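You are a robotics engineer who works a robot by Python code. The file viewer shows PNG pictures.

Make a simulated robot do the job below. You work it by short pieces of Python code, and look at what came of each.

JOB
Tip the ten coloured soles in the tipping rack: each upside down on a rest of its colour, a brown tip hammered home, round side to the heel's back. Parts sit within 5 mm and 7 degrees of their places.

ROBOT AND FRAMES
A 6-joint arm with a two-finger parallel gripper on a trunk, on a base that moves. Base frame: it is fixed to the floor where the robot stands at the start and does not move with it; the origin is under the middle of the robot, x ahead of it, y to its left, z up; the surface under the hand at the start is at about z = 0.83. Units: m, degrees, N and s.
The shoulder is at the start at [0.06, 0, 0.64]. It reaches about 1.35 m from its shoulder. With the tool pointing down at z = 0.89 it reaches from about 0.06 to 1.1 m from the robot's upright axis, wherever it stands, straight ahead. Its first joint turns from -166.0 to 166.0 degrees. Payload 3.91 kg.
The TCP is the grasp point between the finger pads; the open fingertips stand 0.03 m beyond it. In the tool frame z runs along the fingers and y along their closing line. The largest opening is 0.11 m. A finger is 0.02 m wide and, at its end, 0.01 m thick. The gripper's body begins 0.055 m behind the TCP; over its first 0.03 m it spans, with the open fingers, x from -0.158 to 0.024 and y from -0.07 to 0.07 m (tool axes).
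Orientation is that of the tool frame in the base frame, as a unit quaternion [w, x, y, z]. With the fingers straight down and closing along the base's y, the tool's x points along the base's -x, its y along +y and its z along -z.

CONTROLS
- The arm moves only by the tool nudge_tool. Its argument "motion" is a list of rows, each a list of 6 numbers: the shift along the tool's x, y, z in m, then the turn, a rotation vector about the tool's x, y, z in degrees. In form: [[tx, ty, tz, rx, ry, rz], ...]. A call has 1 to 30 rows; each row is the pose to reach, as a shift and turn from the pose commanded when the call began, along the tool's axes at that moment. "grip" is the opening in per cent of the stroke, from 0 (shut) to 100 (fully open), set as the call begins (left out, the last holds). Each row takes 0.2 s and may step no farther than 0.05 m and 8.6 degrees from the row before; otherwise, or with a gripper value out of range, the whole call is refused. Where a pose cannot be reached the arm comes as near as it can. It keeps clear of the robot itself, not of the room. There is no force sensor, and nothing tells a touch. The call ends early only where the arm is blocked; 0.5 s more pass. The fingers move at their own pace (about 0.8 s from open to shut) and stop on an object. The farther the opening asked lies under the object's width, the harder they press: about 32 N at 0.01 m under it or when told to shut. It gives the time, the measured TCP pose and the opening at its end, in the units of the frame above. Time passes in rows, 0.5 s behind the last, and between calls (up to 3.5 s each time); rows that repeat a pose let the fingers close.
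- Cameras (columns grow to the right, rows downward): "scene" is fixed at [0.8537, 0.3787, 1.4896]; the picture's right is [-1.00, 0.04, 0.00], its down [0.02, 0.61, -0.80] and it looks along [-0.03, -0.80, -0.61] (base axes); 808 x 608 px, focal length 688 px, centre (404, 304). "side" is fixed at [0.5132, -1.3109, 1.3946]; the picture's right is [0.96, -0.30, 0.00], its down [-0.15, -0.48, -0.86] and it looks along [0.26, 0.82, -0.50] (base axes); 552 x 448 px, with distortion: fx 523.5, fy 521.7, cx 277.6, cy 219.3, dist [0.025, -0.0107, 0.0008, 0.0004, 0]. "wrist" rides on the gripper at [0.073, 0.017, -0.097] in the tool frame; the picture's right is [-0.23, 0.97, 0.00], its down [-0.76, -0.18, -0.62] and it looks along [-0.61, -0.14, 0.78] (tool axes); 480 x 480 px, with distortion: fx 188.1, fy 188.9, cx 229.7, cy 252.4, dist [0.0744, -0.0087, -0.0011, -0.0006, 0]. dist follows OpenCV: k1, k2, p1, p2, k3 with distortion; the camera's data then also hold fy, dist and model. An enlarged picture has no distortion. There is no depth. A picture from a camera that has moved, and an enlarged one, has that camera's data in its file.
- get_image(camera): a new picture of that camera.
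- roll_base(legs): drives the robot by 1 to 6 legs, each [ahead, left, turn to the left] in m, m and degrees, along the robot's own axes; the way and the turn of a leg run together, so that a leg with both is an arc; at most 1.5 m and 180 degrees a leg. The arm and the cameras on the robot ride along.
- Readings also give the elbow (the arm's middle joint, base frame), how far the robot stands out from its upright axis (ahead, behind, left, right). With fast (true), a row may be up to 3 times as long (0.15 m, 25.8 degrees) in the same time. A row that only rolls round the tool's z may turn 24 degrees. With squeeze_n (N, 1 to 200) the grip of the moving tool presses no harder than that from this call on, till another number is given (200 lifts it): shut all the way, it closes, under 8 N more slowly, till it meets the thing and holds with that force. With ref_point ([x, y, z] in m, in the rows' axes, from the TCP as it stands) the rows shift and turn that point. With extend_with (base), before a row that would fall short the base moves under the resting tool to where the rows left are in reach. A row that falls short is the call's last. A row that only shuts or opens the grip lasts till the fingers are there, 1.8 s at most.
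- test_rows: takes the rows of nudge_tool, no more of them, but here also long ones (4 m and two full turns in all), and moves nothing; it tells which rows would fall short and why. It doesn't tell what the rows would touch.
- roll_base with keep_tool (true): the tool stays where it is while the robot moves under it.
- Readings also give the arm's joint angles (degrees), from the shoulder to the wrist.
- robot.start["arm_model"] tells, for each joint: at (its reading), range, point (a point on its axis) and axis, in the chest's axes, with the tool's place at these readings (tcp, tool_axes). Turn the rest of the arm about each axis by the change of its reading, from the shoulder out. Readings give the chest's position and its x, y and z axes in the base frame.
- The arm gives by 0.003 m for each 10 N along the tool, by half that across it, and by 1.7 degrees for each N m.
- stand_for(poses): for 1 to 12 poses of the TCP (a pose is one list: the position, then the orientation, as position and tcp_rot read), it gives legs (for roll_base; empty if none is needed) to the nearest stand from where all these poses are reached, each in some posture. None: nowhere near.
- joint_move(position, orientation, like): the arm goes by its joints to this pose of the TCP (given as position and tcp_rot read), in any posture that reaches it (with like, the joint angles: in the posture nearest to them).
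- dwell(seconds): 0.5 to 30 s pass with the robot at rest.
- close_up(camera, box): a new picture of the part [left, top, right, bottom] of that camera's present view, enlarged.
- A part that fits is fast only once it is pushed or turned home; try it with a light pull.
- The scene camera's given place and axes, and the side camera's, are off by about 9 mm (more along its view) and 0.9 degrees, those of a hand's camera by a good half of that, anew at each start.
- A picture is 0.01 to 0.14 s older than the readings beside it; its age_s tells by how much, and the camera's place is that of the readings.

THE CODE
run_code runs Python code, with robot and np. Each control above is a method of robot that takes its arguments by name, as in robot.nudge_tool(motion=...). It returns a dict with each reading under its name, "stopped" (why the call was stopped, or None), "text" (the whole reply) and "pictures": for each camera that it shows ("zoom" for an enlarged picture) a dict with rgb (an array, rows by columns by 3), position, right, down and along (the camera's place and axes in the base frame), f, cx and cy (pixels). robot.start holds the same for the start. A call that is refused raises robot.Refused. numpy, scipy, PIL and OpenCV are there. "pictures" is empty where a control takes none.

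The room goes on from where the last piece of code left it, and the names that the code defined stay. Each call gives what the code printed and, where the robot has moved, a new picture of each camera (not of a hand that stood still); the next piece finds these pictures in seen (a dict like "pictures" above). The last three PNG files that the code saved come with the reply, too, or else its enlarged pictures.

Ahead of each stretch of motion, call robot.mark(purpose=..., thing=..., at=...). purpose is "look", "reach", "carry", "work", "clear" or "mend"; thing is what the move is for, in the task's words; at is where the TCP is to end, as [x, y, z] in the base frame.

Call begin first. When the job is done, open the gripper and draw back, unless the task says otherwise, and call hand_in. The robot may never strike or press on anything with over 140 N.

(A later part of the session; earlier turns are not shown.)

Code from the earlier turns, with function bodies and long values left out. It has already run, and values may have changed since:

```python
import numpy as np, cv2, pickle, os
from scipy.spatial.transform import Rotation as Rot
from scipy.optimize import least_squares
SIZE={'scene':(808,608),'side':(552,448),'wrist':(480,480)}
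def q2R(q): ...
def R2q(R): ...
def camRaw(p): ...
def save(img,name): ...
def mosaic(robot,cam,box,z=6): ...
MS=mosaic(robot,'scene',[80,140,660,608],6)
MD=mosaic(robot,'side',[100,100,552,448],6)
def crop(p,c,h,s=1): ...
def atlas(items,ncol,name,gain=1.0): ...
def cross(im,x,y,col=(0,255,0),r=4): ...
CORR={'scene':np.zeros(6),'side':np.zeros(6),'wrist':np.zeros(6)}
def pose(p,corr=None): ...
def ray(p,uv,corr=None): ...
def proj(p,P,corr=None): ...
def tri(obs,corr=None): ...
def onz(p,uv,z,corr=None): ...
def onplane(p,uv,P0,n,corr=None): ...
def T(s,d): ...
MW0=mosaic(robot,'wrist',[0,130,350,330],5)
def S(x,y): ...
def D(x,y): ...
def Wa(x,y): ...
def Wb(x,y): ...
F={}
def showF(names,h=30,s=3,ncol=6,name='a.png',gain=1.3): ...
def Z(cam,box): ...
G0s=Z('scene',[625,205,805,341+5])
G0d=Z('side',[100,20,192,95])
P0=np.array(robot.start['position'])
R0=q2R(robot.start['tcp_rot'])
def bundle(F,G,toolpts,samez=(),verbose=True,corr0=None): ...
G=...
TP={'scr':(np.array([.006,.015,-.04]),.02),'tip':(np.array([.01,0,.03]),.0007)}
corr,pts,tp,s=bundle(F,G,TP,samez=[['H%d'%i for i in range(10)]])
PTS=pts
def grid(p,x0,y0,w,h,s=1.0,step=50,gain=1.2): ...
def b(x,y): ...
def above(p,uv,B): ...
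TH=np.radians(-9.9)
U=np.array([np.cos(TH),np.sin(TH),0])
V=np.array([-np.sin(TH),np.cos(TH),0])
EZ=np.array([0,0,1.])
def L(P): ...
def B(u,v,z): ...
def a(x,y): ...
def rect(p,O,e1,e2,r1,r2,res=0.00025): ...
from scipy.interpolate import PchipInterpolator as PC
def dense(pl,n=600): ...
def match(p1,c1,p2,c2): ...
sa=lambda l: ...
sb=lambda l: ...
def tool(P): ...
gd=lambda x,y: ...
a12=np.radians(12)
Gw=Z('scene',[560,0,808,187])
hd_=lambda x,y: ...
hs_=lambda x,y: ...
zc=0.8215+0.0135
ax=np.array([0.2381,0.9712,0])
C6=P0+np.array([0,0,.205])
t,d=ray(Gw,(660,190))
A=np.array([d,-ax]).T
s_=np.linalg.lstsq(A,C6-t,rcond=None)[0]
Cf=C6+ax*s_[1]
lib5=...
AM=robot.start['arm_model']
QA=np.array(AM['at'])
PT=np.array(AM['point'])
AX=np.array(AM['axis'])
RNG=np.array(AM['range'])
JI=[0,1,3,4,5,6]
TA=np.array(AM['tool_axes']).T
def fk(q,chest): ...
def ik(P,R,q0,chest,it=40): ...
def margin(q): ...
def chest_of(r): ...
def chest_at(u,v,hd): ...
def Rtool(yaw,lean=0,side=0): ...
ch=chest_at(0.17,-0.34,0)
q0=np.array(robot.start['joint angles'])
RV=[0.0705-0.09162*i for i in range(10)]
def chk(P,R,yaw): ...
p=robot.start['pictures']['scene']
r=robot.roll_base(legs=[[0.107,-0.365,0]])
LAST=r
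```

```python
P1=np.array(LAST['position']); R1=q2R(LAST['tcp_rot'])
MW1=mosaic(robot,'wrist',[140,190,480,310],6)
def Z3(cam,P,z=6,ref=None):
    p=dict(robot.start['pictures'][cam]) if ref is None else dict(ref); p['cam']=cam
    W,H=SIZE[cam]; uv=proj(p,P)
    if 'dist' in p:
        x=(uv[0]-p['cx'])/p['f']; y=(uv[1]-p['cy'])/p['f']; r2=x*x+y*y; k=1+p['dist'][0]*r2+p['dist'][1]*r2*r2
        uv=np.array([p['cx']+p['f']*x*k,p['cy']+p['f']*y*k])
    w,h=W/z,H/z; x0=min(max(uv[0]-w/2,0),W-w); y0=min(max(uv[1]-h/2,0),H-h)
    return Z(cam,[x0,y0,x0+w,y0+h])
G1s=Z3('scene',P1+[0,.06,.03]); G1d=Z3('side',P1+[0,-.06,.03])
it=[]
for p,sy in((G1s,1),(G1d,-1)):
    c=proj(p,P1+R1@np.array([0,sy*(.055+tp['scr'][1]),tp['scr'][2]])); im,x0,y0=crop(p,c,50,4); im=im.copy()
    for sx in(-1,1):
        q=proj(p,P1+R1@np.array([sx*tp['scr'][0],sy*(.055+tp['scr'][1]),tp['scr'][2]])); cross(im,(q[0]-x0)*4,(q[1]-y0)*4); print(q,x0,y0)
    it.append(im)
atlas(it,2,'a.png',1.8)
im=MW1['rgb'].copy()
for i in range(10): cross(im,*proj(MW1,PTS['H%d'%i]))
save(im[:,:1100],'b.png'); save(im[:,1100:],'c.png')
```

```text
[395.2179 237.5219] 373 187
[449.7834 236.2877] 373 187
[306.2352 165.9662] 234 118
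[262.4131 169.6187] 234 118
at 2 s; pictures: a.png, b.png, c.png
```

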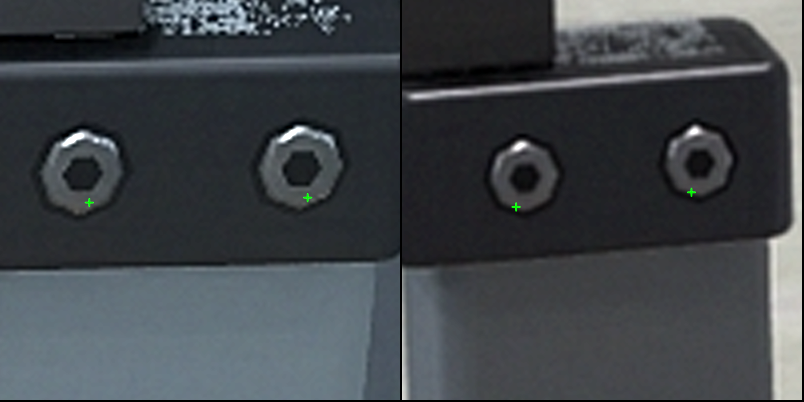

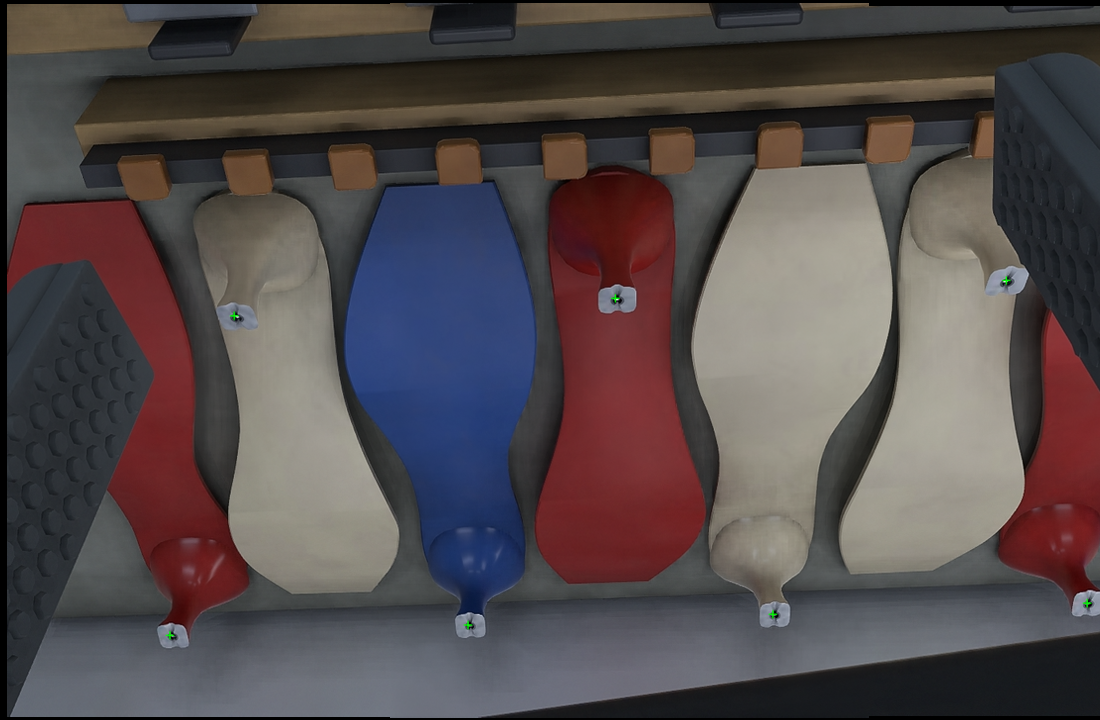

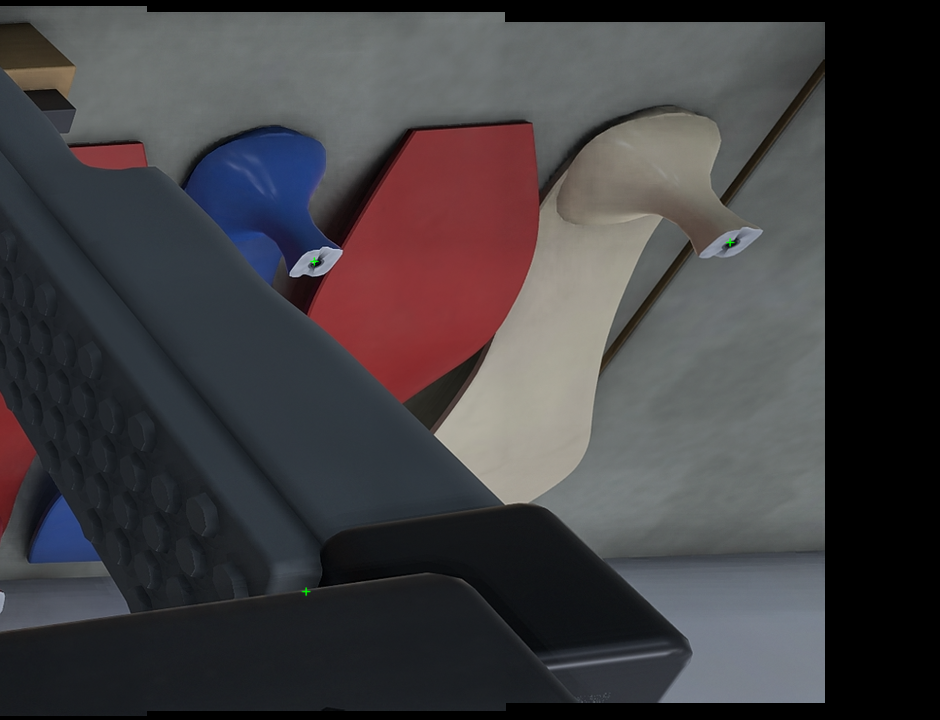

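```python
lib6=r'''
def gray(im): return im.astype(np.float32).mean(-1)
def find_ring(p,P,n,rin,rout,search=0.004,res=0.00005):
    """dark disc (radius rin) inside a lighter ring (to rout) on the plane through P with normal n; returns pixel, score"""
    n=np.asarray(n,float); e1=np.cross(n,[0.3,0.5,0.81]); e1/=np.linalg.norm(e1); e2=np.cross(n,e1)
    h=search+rout+0.0005
    g=gray(rect(p,P,e1,e2,(-h,h),(-h,h),res)); k=int(rout/res)+1
    yy,xx=np.mgrid[-k:k+1,-k:k+1]*res; rr=np.hypot(xx,yy)
    Tm=np.where(rr<rin,0.,1.).astype(np.float32); Mk=(rr<=rout).astype(np.float32)
    c=cv2.matchTemplate(g,Tm,cv2.TM_CCOEFF_NORMED,mask=Mk); c=np.nan_to_num(c,nan=-1,posinf=-1,neginf=-1)
    y,x=np.unravel_index(np.argmax(c),c.shape)
    Q=np.asarray(P)+(-h+(x+k)*res)*e1+(-h+(y+k)*res)*e2
    return proj(p,Q),float(c[y,x])
def find_hole(p,P,n=EZ,search=0.004): return find_ring(p,P,n,0.0024,0.0042,search)
def find_screw(p,P,n,search=0.004): return find_ring(p,P,n,0.00095,0.00185,search)
POSES={}   # id -> (P,R,width) readings
PCOR={}    # id -> 6 (rotvec about TCP, shift) base axes
def truepose(k,pc=None):
    P,R,w=POSES[k]; c=(pc if pc is not None else PCOR).get(k,np.zeros(6))
    return P+c[3:],Rot.from_rotvec(c[:3]).as_matrix()@R
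def pose(p,corr=None,pc=None):
    if '_R' not in p: p['_R'],p['_t']=camRaw(p)
    R,t=p['_R'],p['_t']; c=(corr or CORR)[p['cam']]
    t=t+R@c[3:6]; R=R@Rot.from_rotvec(c[:3]).as_matrix()
    k=p.get('k')
    if p['cam']=='wrist' and k is not None:
        d=(pc if pc is not None else PCOR).get(k)
        if d is not None:
            Q=Rot.from_rotvec(d[:3]).as_matrix(); P=POSES[k][0]; t=P+Q@(t-P)+d[3:]; R=Q@R
    return R,t
def bundle2(F,G,toolpts,samez=(),verbose=True,sigP=0.0008,sigR=0.15):
    """G: (pic,uv,k,name,sx,sy,sig)"""
    from scipy.sparse import lil_matrix
    names=list(F); cams=['scene','side','wrist']; tn=list(toolpts)
    ks=sorted({g[2] for g in G}|{p['k'] for n in names for p,_ in F[n] if p['cam']=='wrist'})
    X0=np.concatenate([CORR[c] for c in cams]+[PTS[n] if n in PTS else tri(F[n])[0] for n in names]+[np.array(toolpts[n][0],float) for n in tn]+[PCOR.get(k,np.zeros(6)) for k in ks])
    o1=18+3*len(names); o2=o1+3*len(tn)
    def un(X):
        return ({c:X[6*i:6*i+6] for i,c in enumerate(cams)},{n:X[18+3*i:21+3*i] for i,n in enumerate(names)},
                {n:X[o1+3*i:o1+3+3*i] for i,n in enumerate(tn)},{k:X[o2+6*i:o2+6+6*i] for i,k in enumerate(ks)})
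    def res(X,det=None):
        corr,pts,tp,pc=un(X); r=[]; cache={}
        def err(p,Q,uv):
            key=(p['cam'],p.get('k') if p['cam']=='wrist' else None)
            if key not in cache: cache[key]=pose(p,corr,pc)
            R,t=cache[key]; x=(Q-t)@R
            return np.array([x[0]-(uv[0]-p['cx'])/p['f']*x[2],x[1]-(uv[1]-p['cy'])/p['f']*x[2]]),x[2]
        for c in cams:
            k=0.55 if c=='wrist' else 1
            r+=list(corr[c][:3]/np.radians(0.6*k))+list(corr[c][3:]/(np.array([.005,.005,.009])*k))
        for k in ks: r+=list(pc[k][:3]/np.radians(sigR))+list(pc[k][3:]/sigP)
        for n in names:
            for p,uv in F[n]:
                e,z=err(p,pts[n],uv); r+=list(e/(0.0002 if n[0] in 'HT' else 0.0005))
                if det is not None: det.append((n,p['cam'],p.get('k'),e*1000))
        tps={k:truepose(k,pc) for k in ks}
        for p,uv,k,n,sx,sy,sig in G:
            q=tp[n]; P,R=tps[k]; w=POSES[k][2]
            e,z=err(p,P+R@np.array([sx*q[0],sy*(w/2+q[1]) if sy else q[1],q[2]]),uv); r+=list(e/sig)
            if det is not None: det.append((n,p['cam'],k,e*1000))
        for n in tn: r+=list((tp[n]-toolpts[n][0])/toolpts[n][1])
        for grp in samez:
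            z=np.array([pts[n][2] for n in grp]); r+=list((z-z.mean())/0.0002)
        return np.array(r)
    s=least_squares(res,X0,loss='soft_l1',f_scale=2.,x_scale=1e-3,max_nfev=25)
    det=[]; res(s.x,det); corr,pts,tp,pc=un(s.x)
    CORR.update(corr); PTS.update(pts); PCOR.update(pc); TPT.update(tp)
    if verbose:
        for c in cams: print(c,np.degrees(corr[c][:3]).round(2),(corr[c][3:]*1000).round(1))
        for k in ks: print(' pose',k,np.degrees(pc[k][:3]).round(2),(pc[k][3:]*1000).round(1))
        print('rms mm',np.sqrt(np.mean([d[3]@d[3] for d in det])).round(3), 'tool',tp)
        for d in det:
            if np.linalg.norm(d[3])>0.7: print('  ',d[0],d[1],d[2],d[3].round(2))
TPT={}
'''
open('lib6.py','w').write(lib6); exec(lib6)
import inspect
lib_rect=r'''
def rect(p,O,e1,e2,r1,r2,res=0.00025):
    s=np.arange(r1[0],r1[1],res); t=np.arange(r2[0],r2[1],res)
    Pp=np.asarray(O)[None,None]+s[None,:,None]*e1+t[:,None,None]*e2
    uv=proj(p,Pp).astype(np.float32)
    return cv2.remap(p['rgb'],uv[...,0],uv[...,1],cv2.INTER_CUBIC)
'''
POSES[0]=(P0,R0,.1101); POSES[1]=(P1,R1,.1101); MW0['k']=0; MW1['k']=1
G2=[(g[0],g[1],0,g[5],g[6],g[7],g[8]) for g in G if g[5]=='tip']
for k,pp in((0,(G0s,G0d)),(1,(G1s,G1d))):
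    P,R,w=POSES[k]
    for p,sy in zip(pp,(1,-1)):
        for sx in(-1,1):
            Q=P+R@np.array([sx*tp['scr'][0],sy*(w/2+tp['scr'][1]),tp['scr'][2]])
            uv,sc=find_screw(p,Q,R[:,1]); print(k,p['cam'],uv,round(sc,2)); G2.append((p,uv,k,'scr',sx,sy,.00015))
def hn(i): return EZ*np.cos(a12)+(1 if i%2==0 else -1)*U*np.sin(a12)
for i in range(10):
    n='H%d'%i; new=[]
    for p,uv in F[n]:
        u2,sc=find_hole(p,PTS[n],hn(i),0.002); new.append((p,u2)); print(n,p['cam'],(u2-uv).round(1),round(sc,2),end=' | ')
    if i!=1:
        u2,sc=find_hole(MW1,PTS[n],hn(i),0.003); new.append((MW1,u2)); print('w1',(u2-proj(MW1,PTS[n])).round(1),round(sc,2),end='')
    F[n]=new; print()
TP['scr']=(tp['scr'],.01)
bundle2(F,G2,TP,samez=[['H%d'%i for i in range(10)]])
for n in PTS: print(n,L(PTS[n]))
print('wall',[L(onz(MW1,uv,.8215)) for uv in[(300,612),(600,598),(950,585),(1800,556)]])
```

```text
0 scene [441.6916 280.732 ] 0.89
0 scene [500.765  278.9741] 0.9
0 side [291.0439 112.6905] 0.7
0 side [257.4108 114.7014] 0.74
1 scene [393.6215 230.9773] 0.82
1 scene [448.425  229.4294] 0.84
1 side [308.2856 159.1075] 0.88
1 side [264.619  162.7934] 0.88
H0 scene [-0.4 -0.2] 0.73 | H0 side [ 0.5 -0.4] 0.84 | H0 wrist [-0.6  0.9] 0.8 | w1 [0.9 2. ] 0.82
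H1 scene [ 0.6 -2. ] 0.73 | H1 side [-0.2 -0.4] 0.83 | 
H2 scene [ 0.2 -0.9] 0.73 | H2 side [0.2 0.1] 0.84 | H2 wrist [0.3 1.4] 0.78 | w1 [2.  2.2] 0.75
H3 scene [ 0.5 -0.7] 0.72 | H3 side [-0.5  0.3] 0.81 | w1 [1.3 1.1] 0.75
H4 scene [ 0.2 -0. ] 0.77 | H4 side [ 0.6 -0.2] 0.83 | H4 wrist [-1.7  0.6] 0.79 | w1 [0.8 2.1] 0.64
H5 scene [0.1 0.7] 0.76 | H5 side [-0.2  0.2] 0.76 | w1 [1.8 0.9] 0.76
H6 scene [0.1 0.1] 0.83 | H6 side [0.5 0.4] 0.82 | w1 [1.9 1.8] 0.62
H7 scene [0.  0.5] 0.77 | H7 side [-0.8  0.7] 0.71 | w1 [2.2 0.9] 0.75
H8 scene [-0.3  0. ] 0.91 | H8 side [1.  0.5] 0.76 | H8 wrist [-0.8  0.5] 0.83 | w1 [2.8 2.3] 0.62
H9 scene [0.1 0.1] 0.84 | H9 side [-1.1  0.6] 0.67 | w1 [2.7 1.3] 0.72
scene [-0.17  0.15  0.38] [-2.9 -0.3  1.4]
side [-0.08 -0.21 -0.15] [ 0.8 -4.2  2.6]
wrist [-0.26 -0.16 -0.03] [ 3.1 -2.2  5.9]
 pose 0 [-0.04 -0.11  0.04] [-0.2 -0.1 -1. ]
 pose 1 [-0.11  0.19 -0.06] [0.1 0.  0.9]
rms mm 0.232 tool {'scr': array([ 0.0055,  0.0155, -0.0486]), 'tip': array([0.0099, 0.0008, 0.0299])}
H0 [0.9331 0.0978 0.873 ]
H1 [1.1212 0.0255 0.8731]
H2 [ 0.933  -0.0488  0.8731]
H3 [ 1.1211 -0.1219  0.873 ]
H4 [ 0.9329 -0.1972  0.8731]
H5 [ 1.121  -0.2698  0.873 ]
H6 [ 0.9328 -0.3424  0.873 ]
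H7 [ 1.1209 -0.4164  0.873 ]
H8 [ 0.9329 -0.488   0.873 ]
H9 [ 1.1208 -0.5626  0.873 ]
rackF [0.5989 0.1215 0.8403]
rackB [0.8375 0.1224 0.8406]
piv [ 0.9983 -0.6443  0.8324]
a0f- [0.7733 0.0496 0.8704]
a0f+ [0.7732 0.0928 0.8704]
toe1+ [0.9062 0.0486 0.825 ]
toe1- [0.9068 0.0051 0.825 ]
toe3+ [ 0.9062 -0.0967  0.8251]
toe3- [ 0.9064 -0.1399  0.8253]
wall [array([ 1.1678, -0.5172,  0.8215]), array([ 1.1651, -0.3524,  0.8215]), array([ 1.1647, -0.165 ,  0.8215]), array([1.1659, 0.2725, 0.8215])]
at 2 s; pictures: none, as the robot has not moved
```

```python
lib7=r'''
ST={'P':None,'R':None,'w':None,'k':1,'log':{}}
def w2pose(w): return B(w[0],w[1],w[2]),Rtool(w[3],w[4],w[5])
def pose2w(P,R,guess):
    s=least_squares(lambda a:Rot.from_matrix(Rtool(*a)@R.T).as_rotvec(),np.array(guess,float)); return np.r_[L(P),s.x]
def plan(wps,rad=0.04,spd=None,acc=0.45,f=w2pose,start=None,vmax=0.046,wmax=8.2):
    """wps: 6-vectors after the present one; rad: corner radius (in m of path); spd: speed fraction per leg"""
    W=[np.array(ST['w'] if start is None else start,float)]+[np.array(w,float) for w in wps]; n=len(W)-1
    spd=[1.]*n if spd is None else spd; rad=[rad]*(n-1) if np.isscalar(rad) else rad
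    def ln(a,b): return max(np.linalg.norm((b-a)[:3]),np.linalg.norm((b-a)[3:6])*vmax/wmax,1e-9)
    Ls=[ln(W[i],W[i+1]) for i in range(n)]; pts=[W[0]]; sp=[spd[0]]
    for i in range(n):
        a=0 if i==0 else min(rad[i-1]/Ls[i],0.5 if i<n-1 else 0.9); b=0 if i==n-1 else min(rad[i]/Ls[i],0.5 if i>0 else 0.9)
        for t in np.linspace(a,1-b,60)[1:]: pts.append(W[i]+t*(W[i+1]-W[i])); sp.append(spd[i])
        if i<n-1:
            a2=min(rad[i]/Ls[i+1],0.5 if i+1<n-1 else 0.9); A=pts[-1]; C=W[i+1]+a2*(W[i+2]-W[i+1])
            for t in np.linspace(0,1,30)[1:]: pts.append((1-t)**2*A+2*t*(1-t)*W[i+1]+t*t*C); sp.append(spd[i]+(spd[i+1]-spd[i])*t)
    pts=np.array(pts); ps=[f(w) for w in pts]
    ds=np.array([max(np.linalg.norm(ps[i+1][0]-ps[i][0])/vmax,np.degrees(Rot.from_matrix(ps[i+1][1]@ps[i][1].T).magnitude())/wmax,1e-9) for i in range(len(ps)-1)])
    v=np.array(sp,float); v[0]=min(v[0],0.1); v[-1]=min(v[-1],0.05)
    for i in range(len(ds)): v[i+1]=min(v[i+1],np.sqrt(v[i]**2+2*acc*ds[i]))
    for i in range(len(ds))[::-1]: v[i]=min(v[i],np.sqrt(v[i+1]**2+2*acc*ds[i]))
    T=np.r_[0,np.cumsum(ds/(0.5*(v[1:]+v[:-1])))]; N=max(1,int(np.ceil(T[-1]-1e-6)))
    tt=np.linspace(0,T[-1],N+1)[1:]
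    return np.array([[np.interp(t,T,pts[:,j]) for j in range(pts.shape[1])] for t in tt])
def rows_of(ws,f=w2pose):
    rows=[]; prev=np.zeros(3)
    for w in ws:
        P,R=f(w); rv=Rot.from_matrix(ST['R'].T@R).as_rotvec(); a=np.linalg.norm(rv)
        if a>1e-6:
            alt=rv*(a-2*np.pi)/a
            if np.linalg.norm(alt-prev)<np.linalg.norm(rv-prev): rv=alt
        prev=rv; rows.append([float(x) for x in np.r_[ST['R'].T@(P-ST['P']),np.degrees(rv)]])
    return rows
def go(ws,f=w2pose,quiet=False,**kw):
    global LAST
    ws=np.atleast_2d(ws); assert len(ws)<=30,len(ws)
    r=robot.nudge_tool(motion=rows_of(ws,f),**kw); LAST=r
    ST['P'],ST['R']=f(ws[-1]); ST['w']=np.array(ws[-1]); ST['k']+=1; k=ST['k']
    P,R=np.array(r['position']),q2R(r['tcp_rot']); POSES[k]=(P,R,r['grip_width']); ST['log'][k]=(ST['P'].copy(),ST['R'].copy(),r['joint angles'])
    if not quiet or r['stopped']:
        print('k',k,'t',r['time_s'],'rows',len(ws),'read-cmd mm',(L(P-ST['P'])*1000).round(1),'deg',np.degrees(L(Rot.from_matrix(R@ST['R'].T).as_rotvec())).round(2),'grip',r['grip_width'],'q',r['joint angles'],'stopped',r['stopped'])
    if r['stopped']: print(r['text']); raise RuntimeError('stopped')
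    return r
def mark(purpose,thing,w,f=w2pose): robot.mark(purpose=purpose,thing=thing,at=[round(float(x),4) for x in f(w)[0]])
def test(ws,f=w2pose): print(len(ws),robot.test_rows(motion=rows_of(ws,f))['text'])
def wcam():
    p=dict(robot.start['pictures']['wrist']); p.pop('_R',None); p.pop('_t',None)
    P,R,_=POSES[ST['k']]; Rc,tc=camRaw(p); P00,R00,_=POSES[0]
    Rn=R@R00.T@Rc; p.update(position=P+R@R00.T@(tc-P00),right=Rn[:,0],down=Rn[:,1],along=Rn[:,2],cam='wrist',k=ST['k']); return p
def ZZ(cam,P,z=6):
    p=Z3(cam,P,z,wcam() if cam=='wrist' else None); p['k']=ST['k']; return p
'''
open('lib7.py','w').write(lib7); exec(lib7)
ST['P'],ST['R']=truepose(1); ST['w']=pose2w(ST['P'],ST['R'],[10,0,0]); print(ST['w'])
def heelgrip(i,yaw,back=0.):
    n=hn(i); P=L(PTS['H%d'%i]+n*(0.014+back)); return np.r_[P,yaw,-12 if i%2==0 else 12,0]
ws=plan([heelgrip(0,-90,0.075),heelgrip(0,-90)],rad=0.045,spd=[1,0.45]); print(ws); test(ws)
```

```text
[ 0.7607 -0.3638  1.1318  9.8374 -0.2785 -0.1611]
[[  0.7656  -0.352    1.1274   7.2801  -0.5788  -0.1569]
 [  0.7768  -0.3248   1.1173   1.4079  -1.2682  -0.1475]
 [  0.7918  -0.2886   1.1038  -6.431   -2.1885  -0.1348]
 [  0.8068  -0.2522   1.0903 -14.3018  -3.1126  -0.1221]
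 [  0.8219  -0.2158   1.0768 -22.1729  -4.0367  -0.1094]
 [  0.8369  -0.1794   1.0632 -30.0441  -4.9608  -0.0967]
 [  0.852   -0.143    1.0497 -37.9156  -5.885   -0.084 ]
 [  0.8671  -0.1066   1.0361 -45.7872  -6.8092  -0.0713]
 [  0.8821  -0.0703   1.0226 -53.6591  -7.7334  -0.0586]
 [  0.8972  -0.0339   1.0091 -61.5311  -8.6576  -0.0459]
 [  0.9122   0.0025   0.9955 -69.4034  -9.5818  -0.0332]
 [  0.9273   0.0389   0.982  -77.2758 -10.5061  -0.0205]
 [  0.9416   0.0745   0.9669 -84.9669 -11.4091  -0.0081]
 [  0.9457   0.094    0.9411 -89.1822 -11.904   -0.0013]
 [  0.9426   0.0977   0.9179 -89.9942 -11.9993  -0.    ]
 [  0.9385   0.0978   0.8983 -90.     -12.       0.    ]
 [  0.936    0.0978   0.8867 -90.     -12.       0.    ]]
17 every row is in reach
at 2 s; pictures: scene, wrist, side
```

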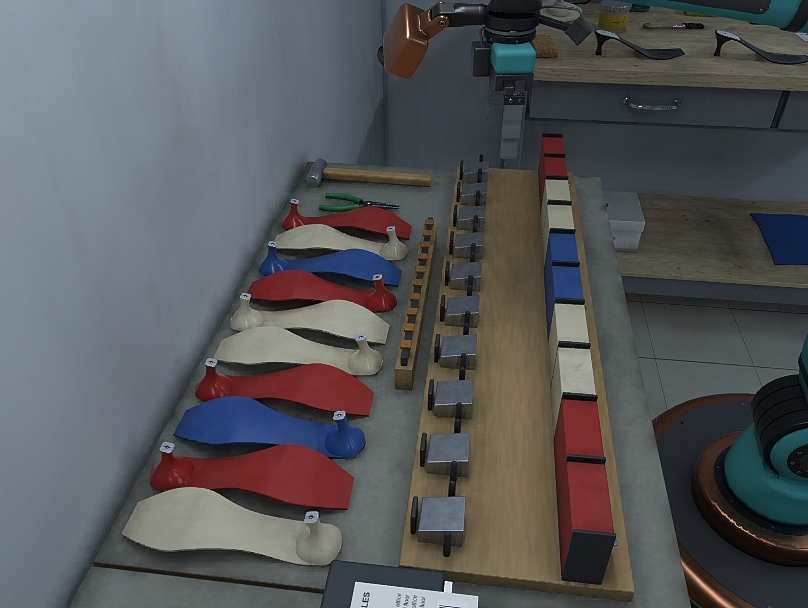

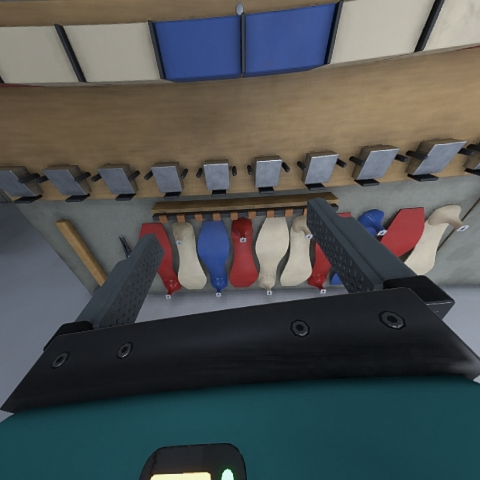

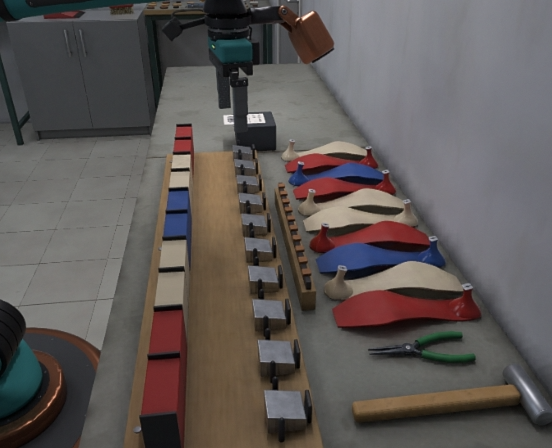

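```python
SS=np.array([-0.035,0.0,0.030,0.044,0.058,0.072,0.085,0.099,0.111,0.124,0.138,0.15,0.164,0.18,0.198,0.215,0.23])
ZS=np.array([0.8245,0.8250,0.8277,0.8307,0.8343,0.8377,0.8408,0.8438,0.8464,0.8486,0.8482,0.8465,0.8437,0.839,0.8325,0.8252,0.8195])-0.0001
zprof=PC(SS,ZS)
def rectsole(p,i,res=0.00025,hw=0.05):
    sg=1 if i%2==0 else -1; H=PTS['H%d'%i].copy(); H[2]=0
    s=np.arange(-.035,.225,res); t=np.arange(hw,-hw,-res)
    Pp=H[None,None]+sg*s[None,:,None]*U+sg*t[:,None,None]*V+zprof(s)[None,:,None]*EZ
    uv=proj(p,Pp).astype(np.float32); im=cv2.remap(p['rgb'],uv[...,0],uv[...,1],cv2.INTER_CUBIC)
    cv2.line(im,(0,int(hw/res)),(im.shape[1],int(hw/res)),(0,255,0),1)
    return im
atlas([rectsole(MW1,6),rectsole(MW1,7),rectsole(MS,0)],1,'a.png',1.3)
```

```text
at 2 s; pictures: a.png
```

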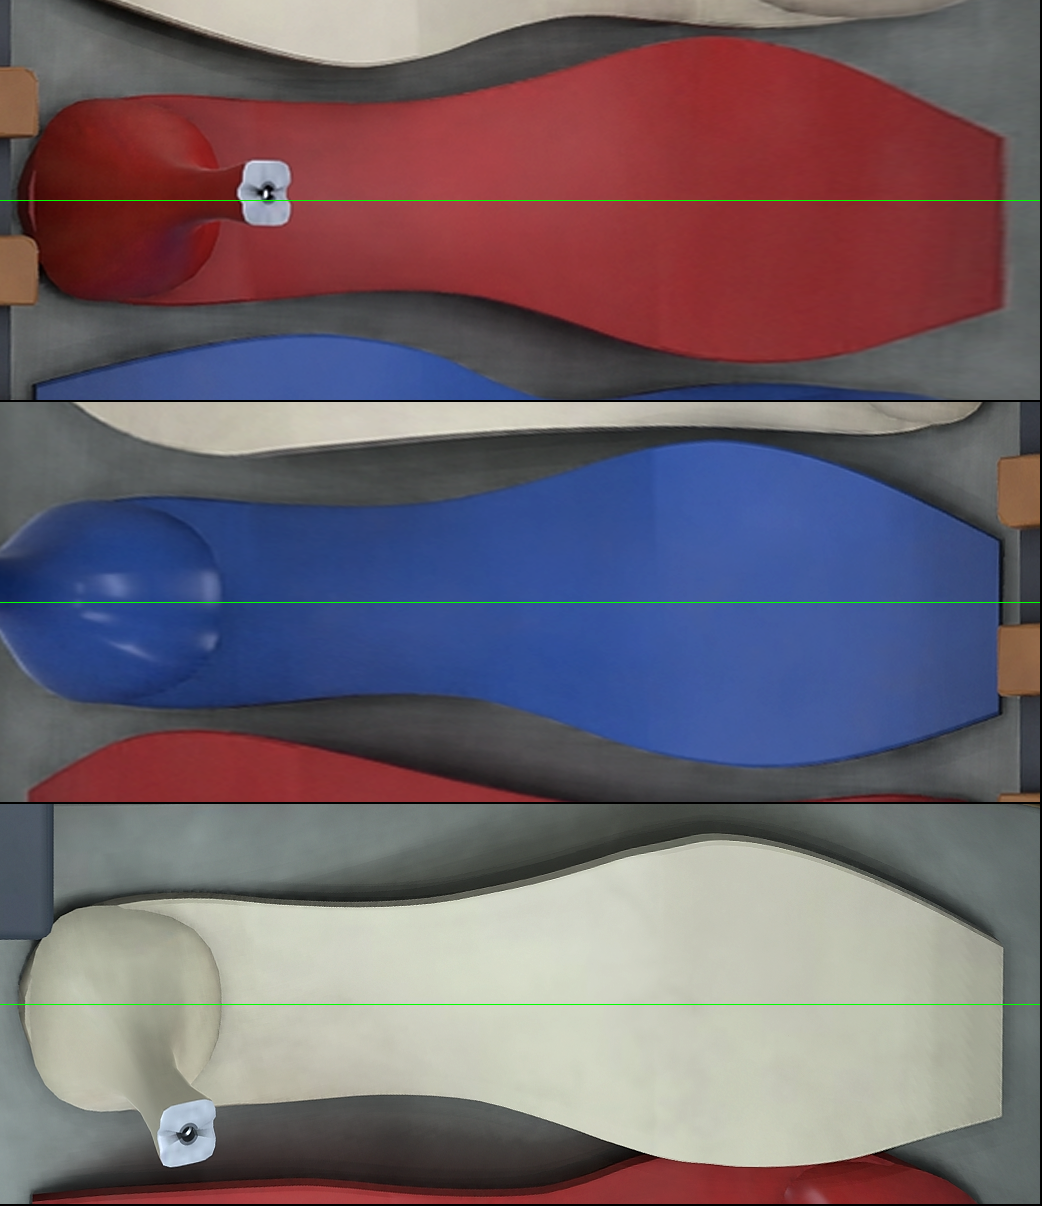

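```python
it=[]
for i in range(10):
    p={0:MS,1:MS,2:MS,3:MS,4:MW1,5:MW1,6:MW1,7:MW1,8:MW1,9:MD}[i]
    im=rectsole(p,i,0.0002,0.04)[:,-100:]; it.append(im)
atlas(it,10,'a.png',1.4)
```

```text
at 2 s; pictures: a.png
```

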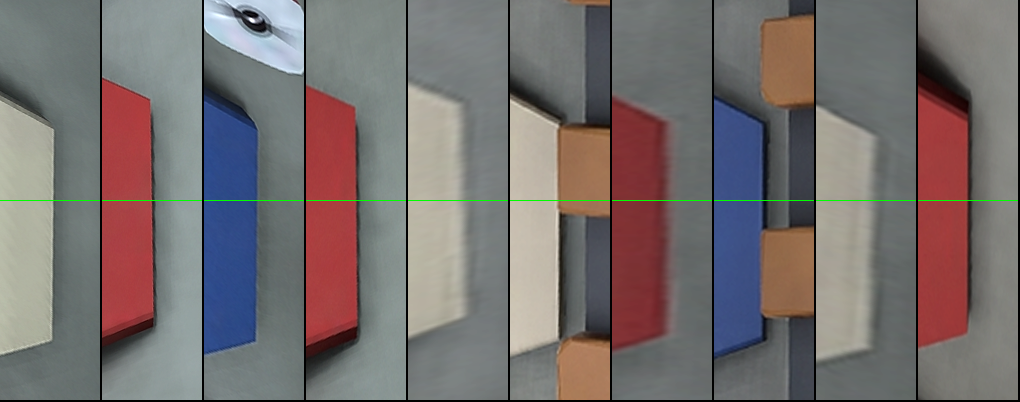

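```python
YAW=np.degrees((np.array([-6.9,-1.7,-7.1,-4.3,-1.9,-6.2,-5.5,-6.4,-8.4,-5.3])+5.4)/215)
def heelgrip(i,yaw,back=0.):
    n=hn(i); P=L(PTS['H%d'%i]+n*(0.014+back)); return np.r_[P,yaw+YAW[i],-12 if i%2==0 else 12,0]
ws=plan([heelgrip(0,-90,0.075),heelgrip(0,-90)],rad=0.045,spd=[1,0.4])
mark('reach','cream sole',ws[-1]); go(ws,grip=36)
H=PTS['H0']
ps=ZZ('scene',H+[0,0,.03],5); pd=ZZ('side',H+[0,0,.03],6); pw=ZZ('wrist',H,3)
save(ps['rgb']*1.3,'a.png'); save(pd['rgb']*1.3,'b.png'); save(pw['rgb']*1.3,'c.png')
```

```text
k 2 t 7.0 rows 17 read-cmd mm [-1.   1.5  3.4] deg [ 0.43 -0.15  0.22] grip 0.0403 q [-19.7, 27.1, 0.0, 73.0, 6.1, 89.8, 119.2] stopped None
at 7 s; pictures: scene, wrist, side, a.png, b.png, c.png
```

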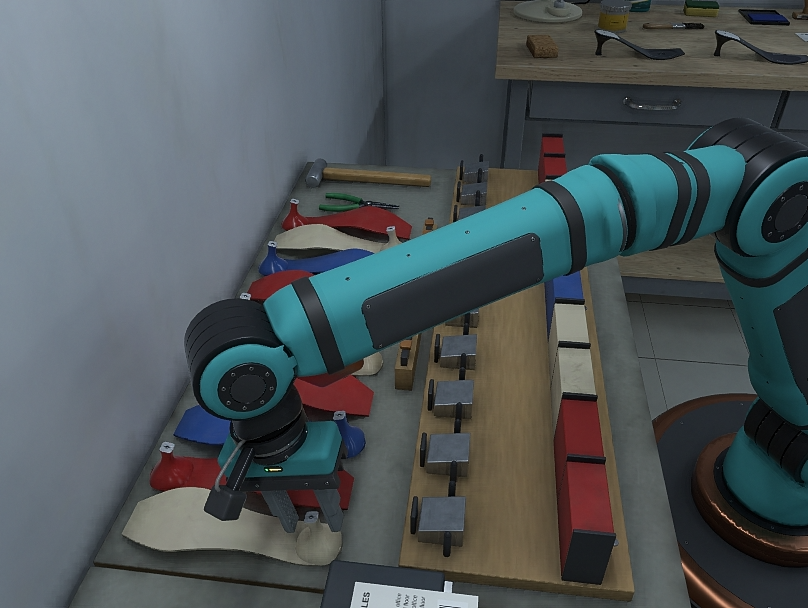

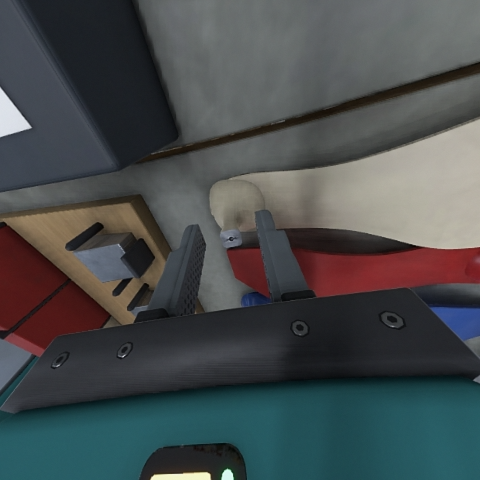

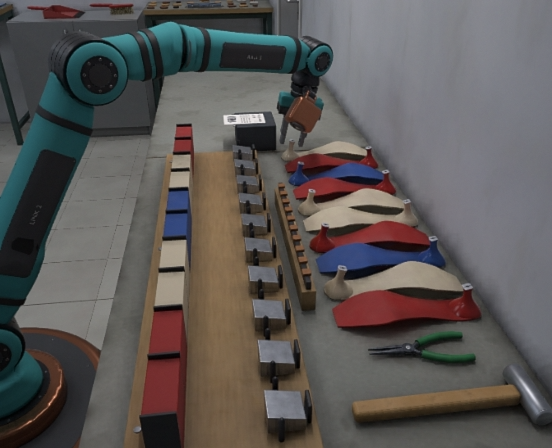

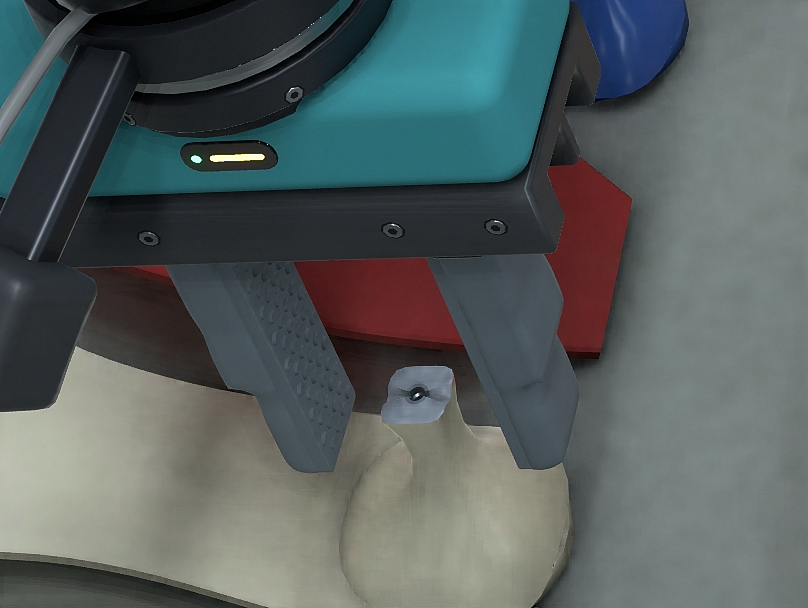

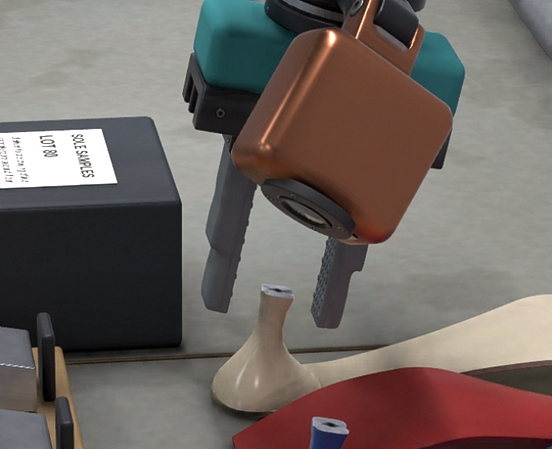

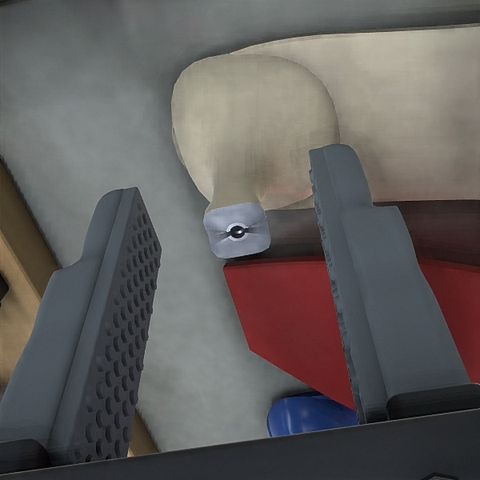

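```python
k=2; P,R,w=POSES[k]
for uv in[(148,238),(392,230),(496,227)]: print((onplane(ps,uv,P+R@[.0235,0,0],R[:,0])-P)@R)
pr=ZZ('wrist',P+R@[.0235,0,-.06],1.2)
save(pr['rgb']*1.5,'a.png')
pw1=ZZ('wrist',B(1.0,0.03,.85),1.5); pw2=ZZ('wrist',B(.8,.07,.87),4); pw3=ZZ('wrist',PTS['H1'],5)
it=[]
for p in(pw2,pw3):
    im=(p['rgb']*1.3).clip(0,255).astype(np.uint8)
    for n in PTS: 
        uv=proj(p,PTS[n])
        if abs(uv).max()<2000: cross(im,*uv)
    it.append(im)
atlas(it,2,'b.png')
```

```text
[ 0.0235  0.0255 -0.066 ]
[ 0.0235 -0.0247 -0.0661]
[ 0.0235 -0.0455 -0.0659]
at 7 s; pictures: a.png, b.png
```

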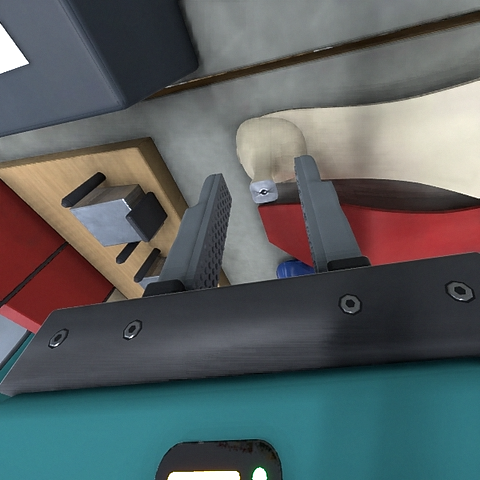

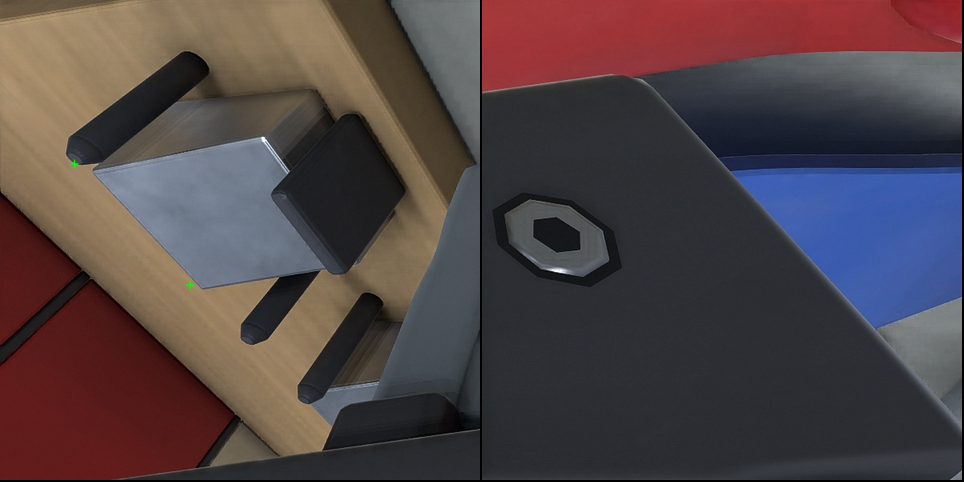

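```python
RS={'ra':0.0455,'rb':0.025,'rc':-0.025,'rd':-0.0455}
for n,y in RS.items(): TP[n]=(np.array([.0235,y,-.066]),.004)
it=[]; WR={}
for n,uv0 in zip(['rd','rc','rb','ra'],[(58,338),(133,329),(350,303),(460,290)]):
    Q=onplane(pr,uv0,P+R@[.0235,0,0],R[:,0]); p=ZZ('wrist',Q,6); uv,sc=find_screw(p,Q,R[:,0],0.002); print(n,uv,sc,(Q-P)@R)
    WR[n]=(p,uv); G2.append((p,uv,2,n,1,0,.00005))
for n,uv0 in zip(['rb','rc','rd'],[(148,238),(392,230),(496,227)]):
    Q=onplane(ps,uv0,P+R@[.0235,0,0],R[:,0]); uv,sc=find_screw(ps,Q,R[:,0],0.002); print(n,uv,sc); G2.append((ps,uv,2,n,1,0,.00015))
uv,sc=find_hole(pw,PTS['H0'],hn(0),0.006); print(uv,sc,proj(pw,PTS['H0'])); F['H0'].append((pw,uv))
F['a0f+'].append((pw2,np.array([91.,172]))); F['a0f-'].append((pw2,np.array([203.,290])))
F['toe1+'].append((pw,np.array([223.5,264]))); F['toe1-'].append((pw,np.array([250.,350])))
G2+=[(pw,np.array([137.,186]),2,'tip',1,-1,.0005),(pw,np.array([162.,250]),2,'tip',-1,-1,.0005),(pw,np.array([308.,150]),2,'tip',1,1,.0005)]
G2+=[(ps,np.array([335.,472]),2,'tip',1,1,.0005),(ps,np.array([356.,395]),2,'tip',-1,1,.0005),(ps,np.array([519.,469]),2,'tip',1,-1,.0005)]
bundle2(F,G2,TP,samez=[['H%d'%i for i in range(10)]])
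Pt,Rt=truepose(2); print('hole in tool',(PTS['H0']-Pt)@Rt, 'true-cmd',L(Pt-ST['P'])*1000,np.degrees(L(Rot.from_matrix(Rt@ST['R'].T).as_rotvec())))
print([L(PTS[n]) for n in('H0','H9','a0f+')])
```

```text
rd [154.7041 203.0469] 0.5270754098892212 [ 0.0235 -0.0401 -0.0664]
rc [163.7914 208.6587] 0.5299903154373169 [ 0.0235 -0.0207 -0.0663]
rb [212.2393 200.8639] 0.6354191899299622 [ 0.0235  0.0259 -0.0661]
ra [229.2892 195.3885] 0.6483943462371826 [ 0.0235  0.0454 -0.066 ]
rb [148.0095 238.866 ] 0.8440945744514465
rc [392.2787 231.0377] 0.8178196549415588
rd [495.0946 227.7667] 0.8211685419082642
[198.117  204.2318] 0.5254459381103516 [229.9495 224.6781]
scene [-0.2   0.16  0.36] [-2.9 -0.4  1.8]
side [-0.09 -0.22 -0.13] [ 0.9 -3.8  2.7]
wrist [-0.37 -0.25  0.09] [ 2.5 -3.6  6.5]
 pose 0 [-0.01 -0.12  0.24] [-0.5  0.1 -1.1]
 pose 1 [-0.06  0.18  0.12] [0.1 0.2 0.8]
 pose 2 [-0.26  0.06 -0.59] [ 0.2 -0.3  0.1]
rms mm 1.127 tool {'scr': array([ 0.0055,  0.0145, -0.0479]), 'tip': array([0.0095, 0.0004, 0.0295]), 'ra': array([ 0.0239,  0.0449, -0.0647]), 'rb': array([ 0.023 ,  0.0256, -0.0642]), 'rc': array([ 0.0214, -0.0241, -0.0633]), 'rd': array([ 0.0213, -0.0448, -0.0632])}
   H0 wrist 2 [7.6  5.01]
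   rackF wrist 0 [0.54 0.54]
   a0f- side None [0.09 0.9 ]
   a0f+ side None [0.29 0.66]
   a0f+ wrist 2 [-1.13 -0.08]
   toe1- wrist 2 [ 0.11 -0.82]
   tip wrist 0 [0.88 1.8 ]
   tip wrist 0 [0.91 1.63]
   tip wrist 0 [0.69 1.71]
   tip wrist 0 [0.69 0.78]
   tip wrist 2 [-1.35 -1.49]
   tip wrist 2 [-1.43 -1.79]
   tip wrist 2 [-1.1  -1.55]
hole in tool [-0.0013  0.0014  0.0181] true-cmd [-0.7882  1.2147  3.5074] [ 0.1585 -0.1446 -0.3659]
[array([0.9328, 0.0978, 0.8723]), array([ 1.1207, -0.5627,  0.8722]), array([0.7731, 0.0921, 0.8692])]
at 7 s; pictures: 126_zoom.png, 127_zoom.png, 128_zoom.png
```

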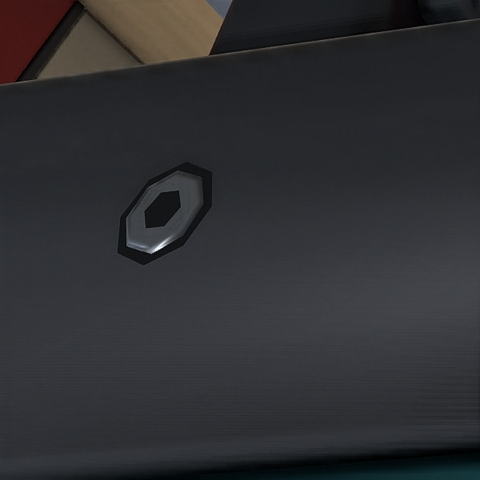

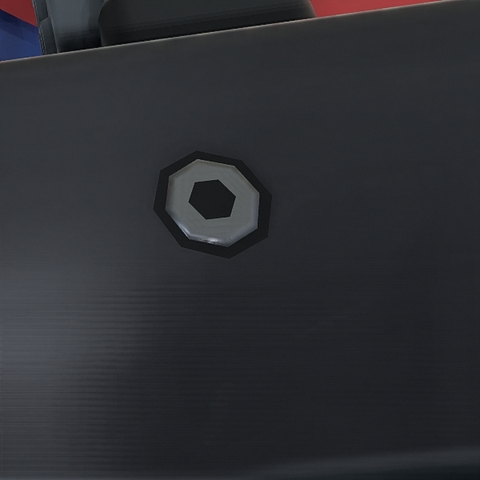

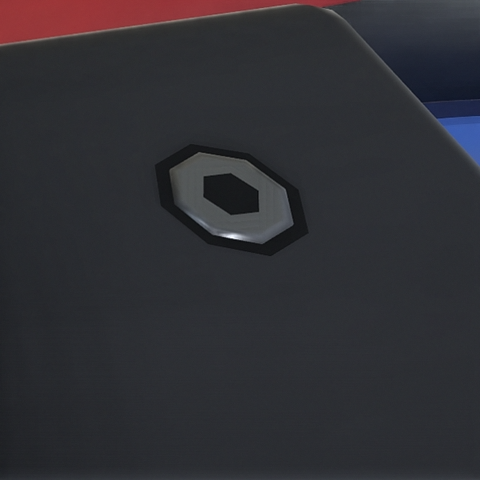

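```python
for k,p in((0,MW0),(1,MW1),(2,pw),(2,pw2),(2,seen['wrist'])):
    P,R,w=POSES[k]; Rc,tc=camRaw(p); print(k,(tc-P)@R,np.degrees(Rot.from_matrix(R.T@Rc).as_rotvec()))
print(LAST['text'])
print({a:b for a,b in LAST['pictures']['wrist'].items() if a!='rgb'})
for k,r in((0,robot.start),(2,LAST)):
    Pf,Rf,_,_=fk(r['joint angles'],chest_of(r)); print(Pf-np.array(r['position']))
```

```text
0 [ 0.076   0.0155 -0.0968] [-27.536  -34.603   98.8128]
1 [ 0.0738  0.0169 -0.0983] [-27.5422 -34.4847  98.7703]
2 [ 0.0721  0.0168 -0.0969] [-27.4922 -34.6675  98.6947]
2 [ 0.0721  0.0168 -0.0969] [-27.4922 -34.6675  98.6947]
2 [ 0.0721  0.0168 -0.0969] [-27.4922 -34.6675  98.6947]
time_s: 7.0
position: [0.9381, -0.063, 0.8901]
tcp_rot: [-0.081, 0.762, 0.639, -0.064]
grip_width: 0.0403
joint angles: [-19.7, 27.1, 0.0, 73.0, 6.1, 89.8, 119.2]
elbow: [0.4601, -0.2586, 1.1427]
joints allow a turn about the tool's z of: [50.0, -290.0]
robot x, y, heading: [0.1069, -0.3665, -0.2]
stands out: [0.931, 0.305, 0.391, 0.305]
chest position: [0.1699, -0.3609, 0.6402]
chest axes: [[1.0, 0.0003, -0.0048], [-0.0003, 1.0, -0.0014], [0.0048, 0.0014, 1.0]]
Traceback (most recent call last):
  File "code31", line 4, in <module>
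    print({a:b for a,b in LAST['pictures']['wrist'].items() if a!='rgb'})
                          ~~~~~~~~~~~~~~~~^^^^^^^^^
KeyError: 'wrist'
at 7 s; pictures: none, as the robot has not moved
```

```python
ER=Rot.from_rotvec(np.radians([-27.52,-34.585,98.76])).as_matrix(); ET=np.array([0.0734,0.0167,-0.0972]); print(ER.T)
lib8=r'''
def pose(p,corr=None,pc=None):
    c=(corr or CORR)[p['cam']]
    if p['cam']=='wrist':
        P,Rt=truepose(p['k'],pc); R=Rt@ER; t=P+Rt@ET
    else:
        if '_R' not in p: p['_R'],p['_t']=camRaw(p)
        R,t=p['_R'],p['_t']
    return R@Rot.from_rotvec(c[:3]).as_matrix(),t+R@c[3:6]
def fuse(k,p):
    """average the TCP reading with the pose implied by the wrist camera's given place"""
    if k in FUSED: return
    P,R,w=POSES[k]; Rc,tc=camRaw(p); R2=Rc@ER.T; Rm=Rot.from_matrix([R,R2]).mean().as_matrix()
    POSES[k]=((P+tc-Rm@ET)/2,Rm,w); FUSED.add(k)
FUSED=set()
def wcam():
    p=dict(robot.start['pictures']['wrist']); p.update(cam='wrist',k=ST['k']); return p
def ZZ(cam,P,z=6):
    p=Z3(cam,P,z,wcam() if cam=='wrist' else None); p['k']=ST['k']
    if cam=='wrist': fuse(ST['k'],p)
    return p
'''
open('lib8.py','w').write(lib8); exec(lib8)
for k,p in((0,MW0),(1,MW1),(2,pw)): fuse(k,p)
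F['H0'][-1]=(pw,np.array([237.3,232.3]))
PCOR.clear(); CORR['wrist']=np.zeros(6)
bundle2(F,G2,TP,samez=[['H%d'%i for i in range(10)]],sigP=0.0007,sigR=0.1)
Pt,Rt=truepose(2); print('hole in tool',(PTS['H0']-Pt)@Rt, 'true-cmd',L(Pt-ST['P'])*1000,np.degrees(L(Rot.from_matrix(Rt@ST['R'].T).as_rotvec())))
print([L(PTS[n]) for n in('H0','H9','a0f+')]); print(pose2w(*truepose(1),[10,0,0]),pose2w(*truepose(0),[10,0,0]))
```

```text
[[-0.2274  0.9738 -0.001 ]
 [-0.7604 -0.1782 -0.6245]
 [-0.6083 -0.1413  0.781 ]]
scene [-0.19  0.12  0.35] [-1.8 -0.4  0.7]
side [-0.13 -0.26 -0.1 ] [ 1.3 -3.4 -1.3]
wrist [-0.21 -0.22 -0.06] [ 1.6 -3.7  5.1]
 pose 0 [ 0.   -0.03  0.03] [-0.1  0.1 -0.8]
 pose 1 [ 0.   -0.02 -0.  ] [-0.  -0.2  0.3]
 pose 2 [-0.01  0.01 -0.02] [0.1 0.  0.3]
rms mm 0.219 tool {'scr': array([ 0.0055,  0.0161, -0.0487]), 'tip': array([0.0098, 0.0006, 0.0297]), 'ra': array([ 0.0242,  0.0455, -0.0647]), 'rb': array([ 0.0238,  0.0251, -0.0645]), 'rc': array([ 0.0235, -0.025 , -0.0644]), 'rd': array([ 0.0236, -0.0457, -0.0643])}
   toe1+ wrist 2 [0.01 0.89]
hole in tool [-0.0016  0.0014  0.0187] true-cmd [-0.9943  0.8445  3.5494] [ 0.3995 -0.1032  0.2155]
[array([0.9325, 0.0972, 0.8717]), array([ 1.1211, -0.5646,  0.8716]), array([0.7722, 0.0921, 0.8694])]
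[ 0.7603 -0.3639  1.1317  9.9109 -0.1182  0.0182] [ 0.5928 -0.0264  1.1315  9.9015 -0.0762 -0.0035]
at 7 s; pictures: none, as the robot has not moved
```

```python
def reanchor(Pold,Rold,Pnew,Rnew,guess=None):
    Q=Rnew@Rold.T
    for k,(P,R,q) in list(ST['log'].items()): ST['log'][k]=(Pnew+Q@(P-Pold),Q@R,q)
    ST['P'],ST['R']=Pnew+Q@(ST['P']-Pold),Q@ST['R']; ST['w']=pose2w(ST['P'],ST['R'],ST['w'][3:])
Pold,Rold=w2pose([0.7607,-0.3638,1.1318,9.8374,-0.2785,-0.1611]); ST['log'][1]=(Pold,Rold,[13.8,-5.1,0,89.1,0,96,-13.8])
reanchor(Pold,Rold,truepose(1)[0],Rtool(9.9,0,0))
def err(k=None):
    k=k or ST['k']; Pt,Rt=truepose(k); Pc,Rc,_=ST['log'][k]
    return L(Pt-Pc),np.degrees(L(Rot.from_matrix(Rt@Rc.T).as_rotvec()))
e,er=err(); print(e*1000,er)
w=heelgrip(0,-90); w[:3]-=e
mark('reach','cream sole',w); go(plan([w],spd=[.3]))
r=go([w],grip=0)
ps=ZZ('scene',H+[0,0,.03],5); pw=ZZ('wrist',H,3)
save(ps['rgb']*1.3,'a.png'); save(pw['rgb']*1.3,'c.png')
```

```text
[-1.3049  0.0767  1.4515] [0.2378 0.1752 0.1533]
k 3 t 7.6 rows 1 read-cmd mm [-0.6  0.6  0.1] deg [-0.25 -0.05  0.13] grip 0.0403 q [-19.7, 27.2, 0.0, 73.4, 5.6, 89.5, 119.3] stopped None
k 4 t 8.1 rows 1 read-cmd mm [-0.7  0.2  0.4] deg [0.16 0.07 0.16] grip 0.0132 q [-19.6, 27.2, 0.0, 73.4, 6.0, 89.5, 119.1] stopped None
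at 8 s; pictures: scene, wrist, side, a.png, c.png
```

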